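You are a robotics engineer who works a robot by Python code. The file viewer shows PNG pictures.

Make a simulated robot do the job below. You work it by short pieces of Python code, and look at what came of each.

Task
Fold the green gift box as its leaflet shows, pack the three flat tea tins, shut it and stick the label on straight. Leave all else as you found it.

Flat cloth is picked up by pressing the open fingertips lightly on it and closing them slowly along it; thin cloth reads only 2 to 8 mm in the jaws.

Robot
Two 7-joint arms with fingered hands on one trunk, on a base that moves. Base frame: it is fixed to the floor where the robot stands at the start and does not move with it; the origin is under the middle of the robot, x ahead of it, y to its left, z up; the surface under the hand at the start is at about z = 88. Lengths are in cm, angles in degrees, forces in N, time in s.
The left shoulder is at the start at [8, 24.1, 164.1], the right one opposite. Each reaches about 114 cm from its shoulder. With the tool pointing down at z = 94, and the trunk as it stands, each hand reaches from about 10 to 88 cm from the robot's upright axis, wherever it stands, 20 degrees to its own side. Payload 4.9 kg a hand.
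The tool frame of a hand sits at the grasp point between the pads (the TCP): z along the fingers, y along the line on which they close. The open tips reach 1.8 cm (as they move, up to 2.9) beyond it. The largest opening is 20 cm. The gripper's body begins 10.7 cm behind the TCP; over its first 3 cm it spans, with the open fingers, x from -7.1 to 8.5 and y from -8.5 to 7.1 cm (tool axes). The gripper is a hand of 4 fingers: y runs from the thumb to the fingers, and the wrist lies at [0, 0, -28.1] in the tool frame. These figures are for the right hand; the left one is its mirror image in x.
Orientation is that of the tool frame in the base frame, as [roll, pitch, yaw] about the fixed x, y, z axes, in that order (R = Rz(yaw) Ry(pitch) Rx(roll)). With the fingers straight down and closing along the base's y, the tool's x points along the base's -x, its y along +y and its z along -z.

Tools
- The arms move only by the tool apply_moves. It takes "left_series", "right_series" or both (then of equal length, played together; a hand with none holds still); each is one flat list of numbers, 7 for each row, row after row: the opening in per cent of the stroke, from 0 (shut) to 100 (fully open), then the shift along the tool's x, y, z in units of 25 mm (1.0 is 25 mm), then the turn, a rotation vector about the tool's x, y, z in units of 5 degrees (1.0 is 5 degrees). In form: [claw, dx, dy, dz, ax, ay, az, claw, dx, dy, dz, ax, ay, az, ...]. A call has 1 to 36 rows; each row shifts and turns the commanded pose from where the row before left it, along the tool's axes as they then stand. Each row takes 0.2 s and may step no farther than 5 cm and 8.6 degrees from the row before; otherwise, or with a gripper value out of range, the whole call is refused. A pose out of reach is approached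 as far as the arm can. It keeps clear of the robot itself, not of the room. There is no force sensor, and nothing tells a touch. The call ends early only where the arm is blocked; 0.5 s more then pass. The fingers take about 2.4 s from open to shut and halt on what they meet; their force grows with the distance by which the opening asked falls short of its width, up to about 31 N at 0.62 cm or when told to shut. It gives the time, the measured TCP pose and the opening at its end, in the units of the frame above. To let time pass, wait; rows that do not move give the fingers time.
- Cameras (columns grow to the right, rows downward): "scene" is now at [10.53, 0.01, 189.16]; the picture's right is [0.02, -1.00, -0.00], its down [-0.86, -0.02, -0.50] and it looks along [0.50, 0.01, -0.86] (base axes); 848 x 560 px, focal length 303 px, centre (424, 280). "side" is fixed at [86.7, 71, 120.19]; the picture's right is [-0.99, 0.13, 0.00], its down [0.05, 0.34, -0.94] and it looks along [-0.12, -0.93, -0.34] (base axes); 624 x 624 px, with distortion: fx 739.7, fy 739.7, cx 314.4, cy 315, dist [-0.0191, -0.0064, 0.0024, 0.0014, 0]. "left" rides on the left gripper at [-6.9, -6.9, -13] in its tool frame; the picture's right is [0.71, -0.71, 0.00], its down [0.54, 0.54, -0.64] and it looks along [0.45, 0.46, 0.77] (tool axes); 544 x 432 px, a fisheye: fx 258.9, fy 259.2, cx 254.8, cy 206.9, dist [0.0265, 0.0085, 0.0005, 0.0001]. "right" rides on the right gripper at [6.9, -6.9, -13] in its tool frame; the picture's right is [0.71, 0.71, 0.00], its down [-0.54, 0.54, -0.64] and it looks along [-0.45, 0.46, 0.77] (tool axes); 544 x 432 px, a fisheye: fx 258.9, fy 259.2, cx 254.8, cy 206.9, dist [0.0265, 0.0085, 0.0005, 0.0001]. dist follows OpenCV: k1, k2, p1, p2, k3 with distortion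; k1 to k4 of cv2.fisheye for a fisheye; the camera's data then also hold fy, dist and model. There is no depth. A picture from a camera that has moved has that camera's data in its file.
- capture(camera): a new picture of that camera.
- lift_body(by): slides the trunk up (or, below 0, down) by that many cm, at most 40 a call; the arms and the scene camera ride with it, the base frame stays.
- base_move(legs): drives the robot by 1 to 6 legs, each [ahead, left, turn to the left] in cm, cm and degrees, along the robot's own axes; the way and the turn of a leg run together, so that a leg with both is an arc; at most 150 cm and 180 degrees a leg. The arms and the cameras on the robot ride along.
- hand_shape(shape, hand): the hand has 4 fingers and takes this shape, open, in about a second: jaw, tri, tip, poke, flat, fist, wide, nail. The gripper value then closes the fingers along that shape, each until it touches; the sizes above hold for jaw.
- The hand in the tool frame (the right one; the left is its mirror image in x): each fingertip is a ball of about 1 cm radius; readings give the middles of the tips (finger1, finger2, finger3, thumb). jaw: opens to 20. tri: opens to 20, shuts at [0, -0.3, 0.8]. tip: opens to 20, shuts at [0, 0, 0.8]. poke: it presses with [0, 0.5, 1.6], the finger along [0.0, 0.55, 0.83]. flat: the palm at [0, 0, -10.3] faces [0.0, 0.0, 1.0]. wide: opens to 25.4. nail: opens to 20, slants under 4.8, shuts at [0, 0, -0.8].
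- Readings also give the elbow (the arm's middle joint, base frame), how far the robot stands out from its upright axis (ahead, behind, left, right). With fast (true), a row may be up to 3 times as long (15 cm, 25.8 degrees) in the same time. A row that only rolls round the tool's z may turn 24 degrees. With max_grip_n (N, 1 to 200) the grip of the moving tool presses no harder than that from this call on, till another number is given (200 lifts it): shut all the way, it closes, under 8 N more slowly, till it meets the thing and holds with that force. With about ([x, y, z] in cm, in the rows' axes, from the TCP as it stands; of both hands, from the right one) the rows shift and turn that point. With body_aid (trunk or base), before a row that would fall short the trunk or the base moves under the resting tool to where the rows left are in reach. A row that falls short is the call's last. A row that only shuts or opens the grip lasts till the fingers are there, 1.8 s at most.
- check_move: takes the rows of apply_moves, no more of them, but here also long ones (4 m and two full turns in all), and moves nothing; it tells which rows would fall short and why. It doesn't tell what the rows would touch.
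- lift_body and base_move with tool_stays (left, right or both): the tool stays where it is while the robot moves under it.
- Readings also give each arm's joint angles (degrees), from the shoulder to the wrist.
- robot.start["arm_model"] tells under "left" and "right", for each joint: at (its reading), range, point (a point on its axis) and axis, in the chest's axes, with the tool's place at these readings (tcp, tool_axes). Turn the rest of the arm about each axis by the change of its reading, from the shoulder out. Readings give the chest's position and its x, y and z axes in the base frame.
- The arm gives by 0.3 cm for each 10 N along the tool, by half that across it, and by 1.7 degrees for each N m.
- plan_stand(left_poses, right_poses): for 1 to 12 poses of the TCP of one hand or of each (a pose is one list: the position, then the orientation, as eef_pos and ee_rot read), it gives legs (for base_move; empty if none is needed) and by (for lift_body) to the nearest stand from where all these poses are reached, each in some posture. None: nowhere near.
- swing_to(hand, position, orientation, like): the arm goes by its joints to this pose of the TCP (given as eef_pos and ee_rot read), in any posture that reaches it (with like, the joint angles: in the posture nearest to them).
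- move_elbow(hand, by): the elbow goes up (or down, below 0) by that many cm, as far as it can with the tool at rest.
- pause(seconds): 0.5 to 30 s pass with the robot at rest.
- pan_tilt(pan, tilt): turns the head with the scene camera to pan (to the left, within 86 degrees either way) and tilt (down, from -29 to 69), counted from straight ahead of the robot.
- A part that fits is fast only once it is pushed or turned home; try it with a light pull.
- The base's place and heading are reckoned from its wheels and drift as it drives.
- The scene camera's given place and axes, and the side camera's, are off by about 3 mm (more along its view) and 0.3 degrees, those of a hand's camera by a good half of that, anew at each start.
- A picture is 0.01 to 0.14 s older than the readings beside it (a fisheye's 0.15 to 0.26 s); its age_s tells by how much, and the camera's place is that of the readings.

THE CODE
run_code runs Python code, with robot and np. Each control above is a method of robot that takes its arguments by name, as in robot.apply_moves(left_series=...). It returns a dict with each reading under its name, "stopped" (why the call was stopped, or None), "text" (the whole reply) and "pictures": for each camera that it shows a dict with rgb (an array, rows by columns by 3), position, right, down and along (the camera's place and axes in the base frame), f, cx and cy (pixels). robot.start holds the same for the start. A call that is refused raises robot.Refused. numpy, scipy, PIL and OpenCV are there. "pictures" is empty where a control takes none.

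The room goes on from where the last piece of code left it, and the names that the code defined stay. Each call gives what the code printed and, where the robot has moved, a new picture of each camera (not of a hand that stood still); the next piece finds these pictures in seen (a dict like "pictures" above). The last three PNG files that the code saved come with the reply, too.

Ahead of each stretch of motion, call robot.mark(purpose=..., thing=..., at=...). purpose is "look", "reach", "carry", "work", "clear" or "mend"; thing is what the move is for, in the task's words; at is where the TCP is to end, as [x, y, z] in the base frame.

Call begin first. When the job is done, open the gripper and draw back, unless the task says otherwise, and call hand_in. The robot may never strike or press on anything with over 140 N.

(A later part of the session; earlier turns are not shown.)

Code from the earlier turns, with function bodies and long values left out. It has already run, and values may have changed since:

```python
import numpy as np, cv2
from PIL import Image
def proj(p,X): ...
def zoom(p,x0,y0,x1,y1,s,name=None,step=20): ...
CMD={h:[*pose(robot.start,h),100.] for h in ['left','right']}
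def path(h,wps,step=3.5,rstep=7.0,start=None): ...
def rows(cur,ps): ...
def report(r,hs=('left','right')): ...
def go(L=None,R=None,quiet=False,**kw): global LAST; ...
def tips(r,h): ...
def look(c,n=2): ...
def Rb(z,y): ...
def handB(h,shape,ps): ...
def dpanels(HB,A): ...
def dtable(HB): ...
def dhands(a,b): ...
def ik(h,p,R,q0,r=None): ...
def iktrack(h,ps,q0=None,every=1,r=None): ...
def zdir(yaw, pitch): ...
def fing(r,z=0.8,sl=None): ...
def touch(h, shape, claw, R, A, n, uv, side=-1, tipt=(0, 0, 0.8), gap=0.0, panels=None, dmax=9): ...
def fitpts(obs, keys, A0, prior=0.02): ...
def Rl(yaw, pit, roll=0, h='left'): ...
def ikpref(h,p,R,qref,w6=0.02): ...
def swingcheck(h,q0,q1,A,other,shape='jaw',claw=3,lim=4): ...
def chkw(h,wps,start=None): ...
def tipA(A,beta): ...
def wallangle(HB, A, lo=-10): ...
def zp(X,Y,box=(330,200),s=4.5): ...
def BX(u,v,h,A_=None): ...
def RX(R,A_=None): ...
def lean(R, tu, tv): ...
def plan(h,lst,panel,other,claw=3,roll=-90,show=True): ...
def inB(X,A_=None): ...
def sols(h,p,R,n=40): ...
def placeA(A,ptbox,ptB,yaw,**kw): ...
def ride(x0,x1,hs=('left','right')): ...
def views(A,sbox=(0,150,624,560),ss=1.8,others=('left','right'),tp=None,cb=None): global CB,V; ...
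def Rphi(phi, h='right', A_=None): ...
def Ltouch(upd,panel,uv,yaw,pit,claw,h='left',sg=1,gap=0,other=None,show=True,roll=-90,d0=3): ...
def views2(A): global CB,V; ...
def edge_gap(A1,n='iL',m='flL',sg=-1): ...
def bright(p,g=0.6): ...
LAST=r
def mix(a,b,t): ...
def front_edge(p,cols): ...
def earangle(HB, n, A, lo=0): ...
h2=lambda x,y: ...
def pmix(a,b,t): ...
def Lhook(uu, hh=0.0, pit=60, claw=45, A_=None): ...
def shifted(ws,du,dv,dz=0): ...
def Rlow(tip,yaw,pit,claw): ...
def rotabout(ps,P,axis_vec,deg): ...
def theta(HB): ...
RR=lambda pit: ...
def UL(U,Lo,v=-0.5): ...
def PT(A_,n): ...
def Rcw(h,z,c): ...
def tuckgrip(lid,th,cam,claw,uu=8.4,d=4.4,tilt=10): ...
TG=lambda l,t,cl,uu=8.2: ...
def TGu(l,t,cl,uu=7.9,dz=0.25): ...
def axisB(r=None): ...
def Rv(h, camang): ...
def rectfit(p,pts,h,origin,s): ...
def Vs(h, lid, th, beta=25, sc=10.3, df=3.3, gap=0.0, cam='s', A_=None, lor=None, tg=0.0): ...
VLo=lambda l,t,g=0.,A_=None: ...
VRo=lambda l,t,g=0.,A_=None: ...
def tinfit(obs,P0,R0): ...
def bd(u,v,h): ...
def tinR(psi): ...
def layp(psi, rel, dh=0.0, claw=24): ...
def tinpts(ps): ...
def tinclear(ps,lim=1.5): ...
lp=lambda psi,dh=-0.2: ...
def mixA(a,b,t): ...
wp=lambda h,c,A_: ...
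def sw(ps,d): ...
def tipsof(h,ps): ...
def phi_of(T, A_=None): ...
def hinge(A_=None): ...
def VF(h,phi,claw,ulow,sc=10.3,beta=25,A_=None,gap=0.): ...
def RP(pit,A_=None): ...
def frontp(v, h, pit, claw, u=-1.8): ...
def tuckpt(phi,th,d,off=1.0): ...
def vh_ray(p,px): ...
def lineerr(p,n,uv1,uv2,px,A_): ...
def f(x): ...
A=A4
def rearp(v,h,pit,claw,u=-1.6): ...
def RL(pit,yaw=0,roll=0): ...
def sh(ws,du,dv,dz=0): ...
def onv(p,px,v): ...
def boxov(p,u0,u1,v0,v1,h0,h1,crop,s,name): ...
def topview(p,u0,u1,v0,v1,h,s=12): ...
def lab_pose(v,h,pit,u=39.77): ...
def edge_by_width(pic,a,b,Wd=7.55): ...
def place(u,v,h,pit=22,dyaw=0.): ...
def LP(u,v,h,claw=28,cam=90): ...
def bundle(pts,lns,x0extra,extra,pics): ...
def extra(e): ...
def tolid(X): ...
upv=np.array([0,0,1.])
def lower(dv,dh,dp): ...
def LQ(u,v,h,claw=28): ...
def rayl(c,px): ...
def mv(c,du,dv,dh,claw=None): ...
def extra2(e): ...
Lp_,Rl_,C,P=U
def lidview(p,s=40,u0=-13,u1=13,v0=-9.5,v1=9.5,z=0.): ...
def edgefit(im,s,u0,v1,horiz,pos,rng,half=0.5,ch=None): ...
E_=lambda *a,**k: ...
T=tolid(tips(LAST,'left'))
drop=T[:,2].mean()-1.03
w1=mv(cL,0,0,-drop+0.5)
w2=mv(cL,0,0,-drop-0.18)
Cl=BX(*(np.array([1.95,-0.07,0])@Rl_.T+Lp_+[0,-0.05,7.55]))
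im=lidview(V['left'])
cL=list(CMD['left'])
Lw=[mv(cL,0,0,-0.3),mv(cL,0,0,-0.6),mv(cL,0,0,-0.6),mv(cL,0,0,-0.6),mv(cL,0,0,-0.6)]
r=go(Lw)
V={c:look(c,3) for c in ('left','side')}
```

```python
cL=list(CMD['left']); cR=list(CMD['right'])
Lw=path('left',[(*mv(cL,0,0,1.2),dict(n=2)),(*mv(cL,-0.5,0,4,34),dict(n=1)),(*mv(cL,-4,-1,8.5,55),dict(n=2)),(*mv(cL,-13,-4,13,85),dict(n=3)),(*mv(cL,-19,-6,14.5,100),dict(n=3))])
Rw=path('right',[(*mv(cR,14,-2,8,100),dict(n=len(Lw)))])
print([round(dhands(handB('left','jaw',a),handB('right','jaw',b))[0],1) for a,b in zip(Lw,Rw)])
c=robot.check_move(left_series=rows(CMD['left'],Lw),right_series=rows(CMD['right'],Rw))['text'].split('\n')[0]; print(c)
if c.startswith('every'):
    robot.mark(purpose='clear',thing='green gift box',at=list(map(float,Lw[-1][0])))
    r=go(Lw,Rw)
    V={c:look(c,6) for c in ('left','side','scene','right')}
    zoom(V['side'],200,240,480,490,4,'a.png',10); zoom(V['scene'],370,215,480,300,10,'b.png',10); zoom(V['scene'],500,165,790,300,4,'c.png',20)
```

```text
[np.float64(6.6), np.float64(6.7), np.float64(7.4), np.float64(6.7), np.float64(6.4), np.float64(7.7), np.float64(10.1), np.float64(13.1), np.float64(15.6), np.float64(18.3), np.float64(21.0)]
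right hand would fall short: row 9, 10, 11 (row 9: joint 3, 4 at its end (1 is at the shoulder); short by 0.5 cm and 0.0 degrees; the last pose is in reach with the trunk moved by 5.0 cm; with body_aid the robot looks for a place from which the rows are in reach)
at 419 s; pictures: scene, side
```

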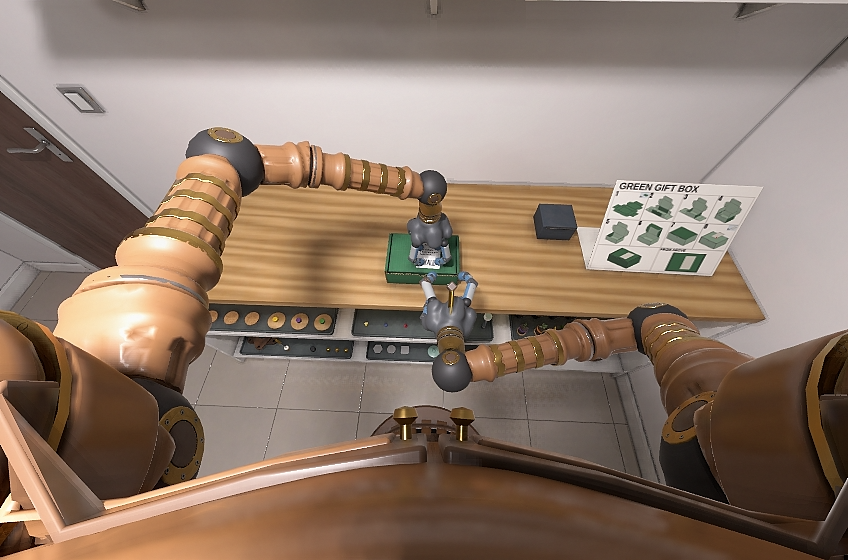

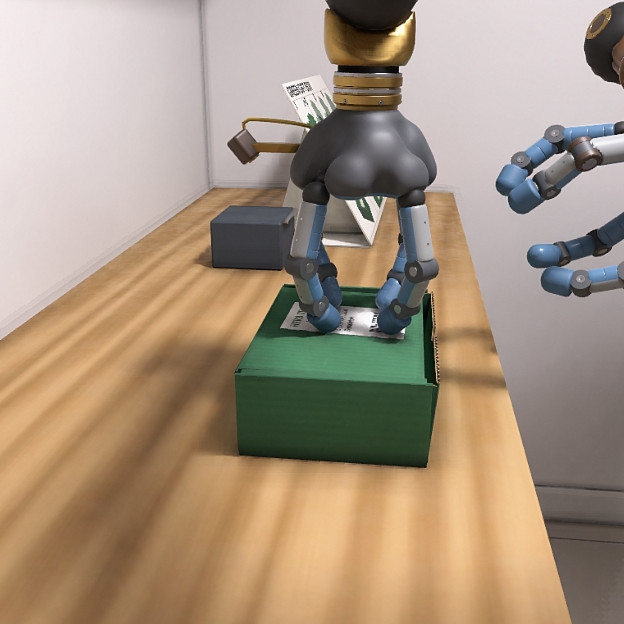

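```python
e=mv(cR,17,1.5,5,100); e[1]=RL(42,-8)
Rw=path('right',[(*e,dict(n=len(Lw)))])
print([round(dhands(handB('left','jaw',a),handB('right','jaw',b))[0],1) for a,b in zip(Lw,Rw)])
dm=min(min(d for d,_,_ in dpanels(handB('right','jaw',b),A).values()) for b in Rw); print('box',round(dm,1),'table',round(min(dtable(handB('right','jaw',b))[0] for b in Rw),1))
c=robot.check_move(left_series=rows(CMD['left'],Lw),right_series=rows(CMD['right'],Rw))['text'].split('\n')[0]; print(c)
if c.startswith('every') and dm>3:
    robot.mark(purpose='clear',thing='green gift box',at=list(map(float,Lw[-1][0])))
    r=go(Lw,Rw)
    V={c:look(c,6) for c in ('left','side','scene','right')}
    zoom(V['side'],200,240,480,490,4,'a.png',10); zoom(V['scene'],370,215,480,300,10,'b.png',10); zoom(V['scene'],500,165,790,300,4,'c.png',20)
```

```text
[np.float64(6.4), np.float64(6.2), np.float64(6.3), np.float64(5.2), np.float64(5.4), np.float64(7.6), np.float64(10.7), np.float64(14.0), np.float64(16.8), np.float64(19.7), np.float64(22.7)]
box 11.1 table 11.3
every row is in reach
left tcp [-24.69  -4.35  23.4 ] err [-0.01 -0.05  0.26] rot err 0.2 gap 15.56 jaw q [45.0, 96.2, -111.6, 114.9, -94.0, 67.9, 27.0]
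right tcp [ 16.54 -12.29  20.89] err [ 0.06 -0.03  0.08] rot err 0.1 gap 19.09 jaw q [67.5, 81.3, -138.5, 146.3, -7.3, -74.0, -127.1]
t 422.1 stopped None chest [9.64, 20.64, 152.2]
at 423 s; pictures: scene, right, left, side, a.png, b.png, c.png
```

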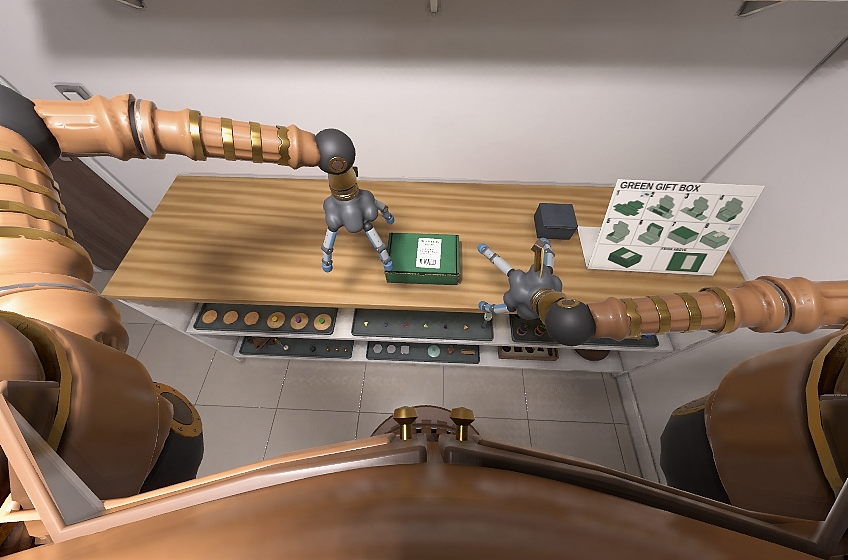

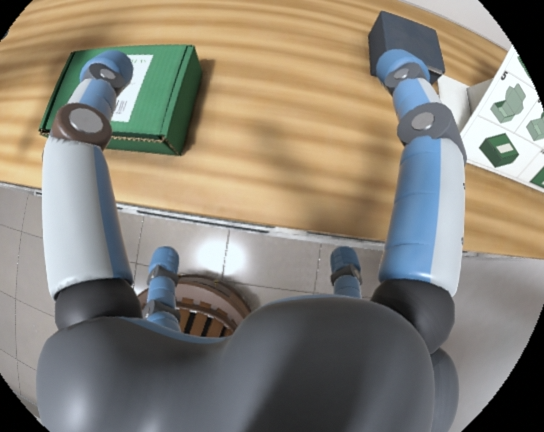

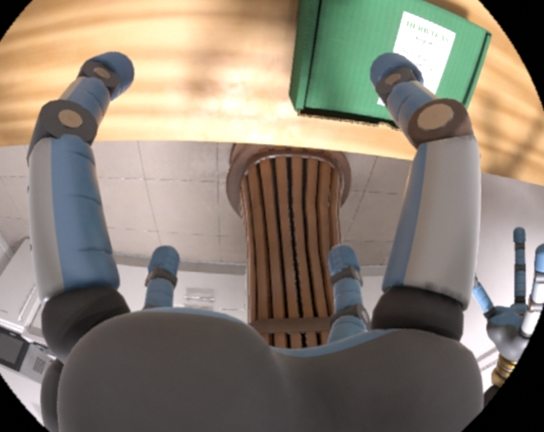

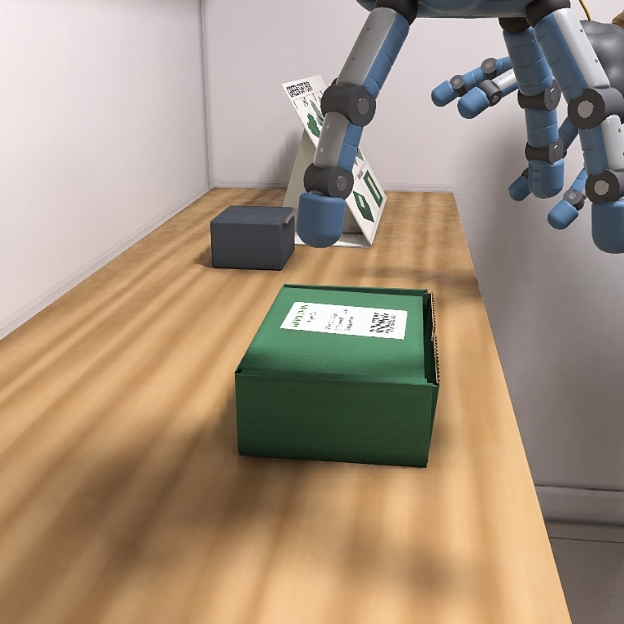

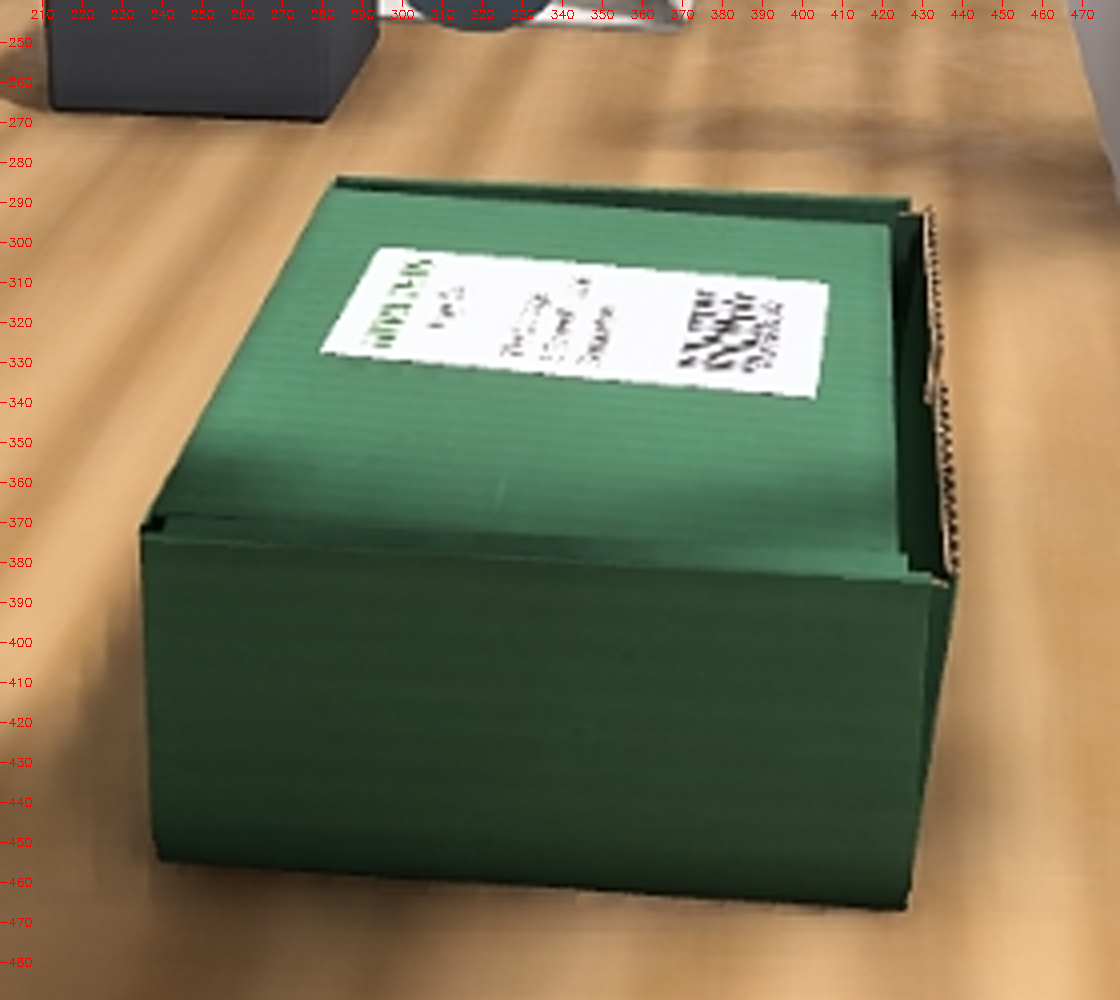

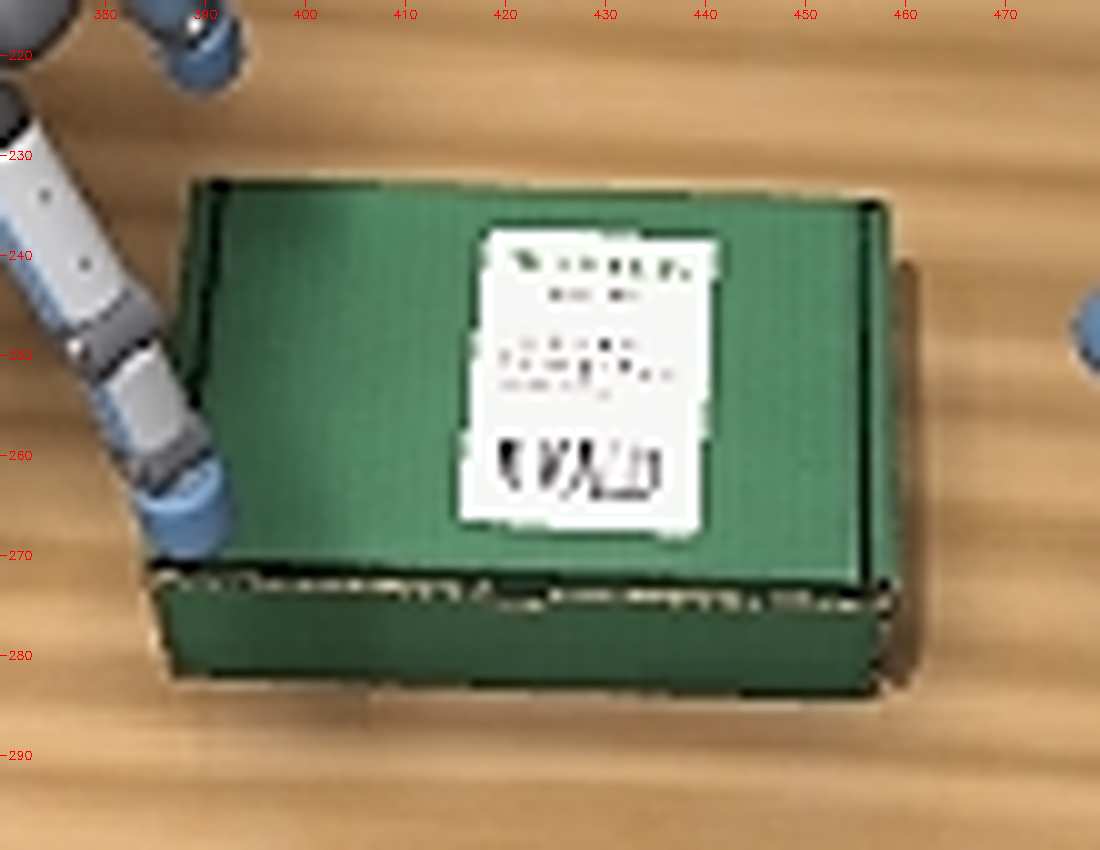

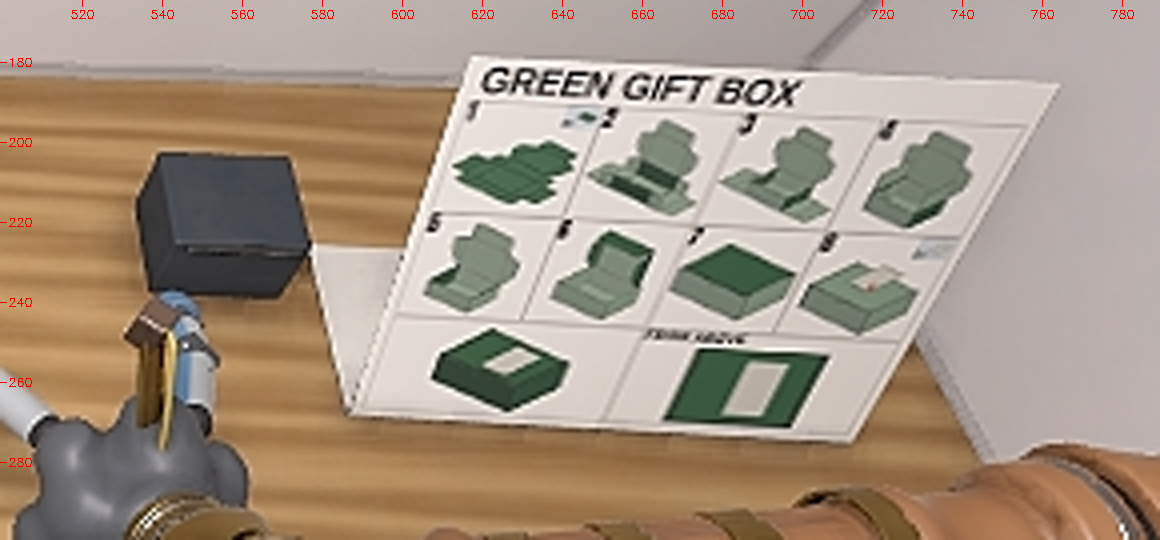

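```python
a=V['side']; r=robot.pause(seconds=10); b=look('side',6)
d=np.abs(cv2.GaussianBlur(a['rgb'].astype(float),(3,3),0)-cv2.GaussianBlur(b['rgb'].astype(float),(3,3),0)).mean(2)[280:470,230:445]
print('change in the box region: mean %.2f max %.1f'%(d.mean(),d.max())); report(r)
zoom(b,200,240,480,490,4,'a.png',10)
```

```text
change in the box region: mean 0.26 max 6.2
left tcp [-24.7   -4.37  23.41] err [-0.02 -0.07  0.27] rot err 0.2 gap 19.94 jaw q [45.0, 96.2, -111.6, 114.9, -93.9, 68.0, 27.0]
right tcp [ 16.53 -12.32  20.9 ] err [ 0.05 -0.07  0.09] rot err 0.2 gap 19.99 jaw q [67.5, 81.3, -138.5, 146.4, -7.3, -74.0, -127.1]
t 432.6 stopped None chest [9.62, 20.65, 152.2]
at 433 s; pictures: scene, side, a.png
```

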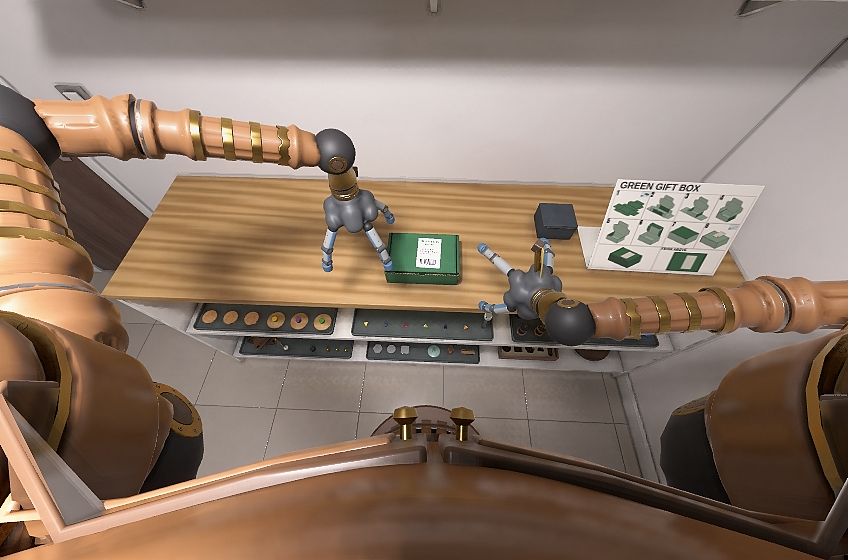

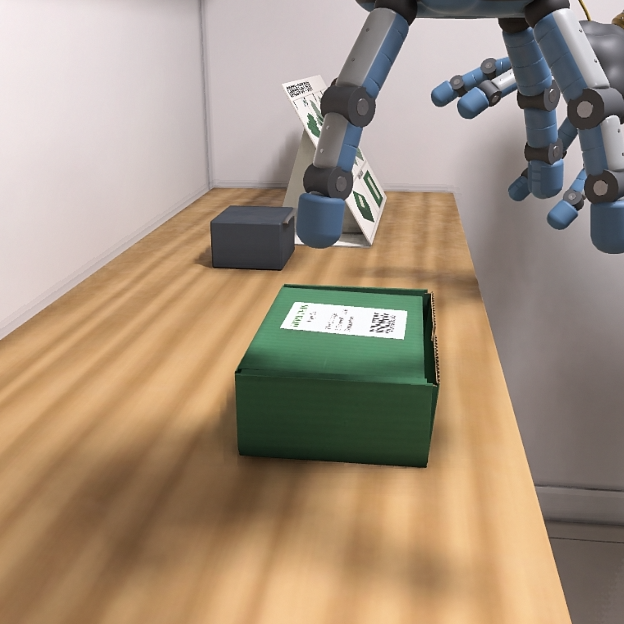

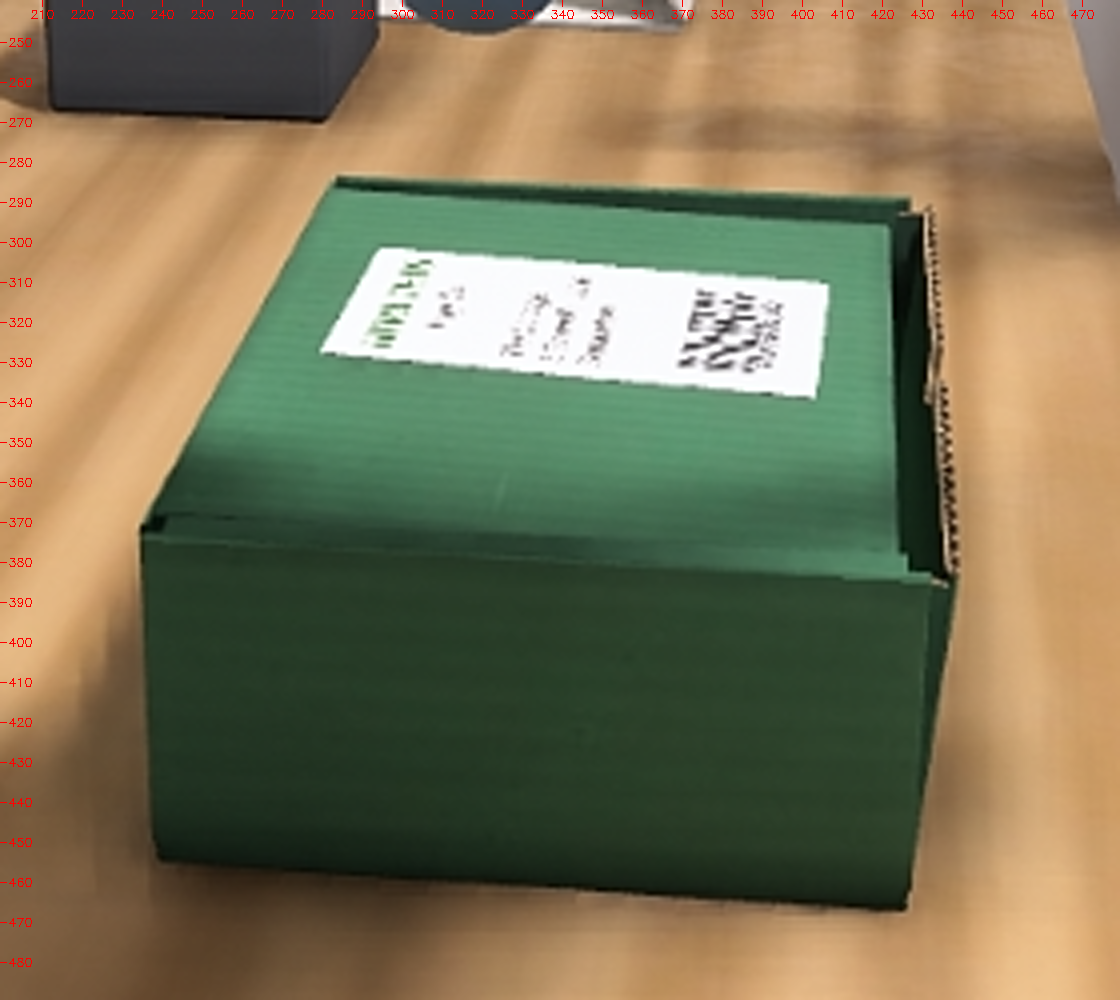

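Request:
hand_in()

```text
Handed in.
```

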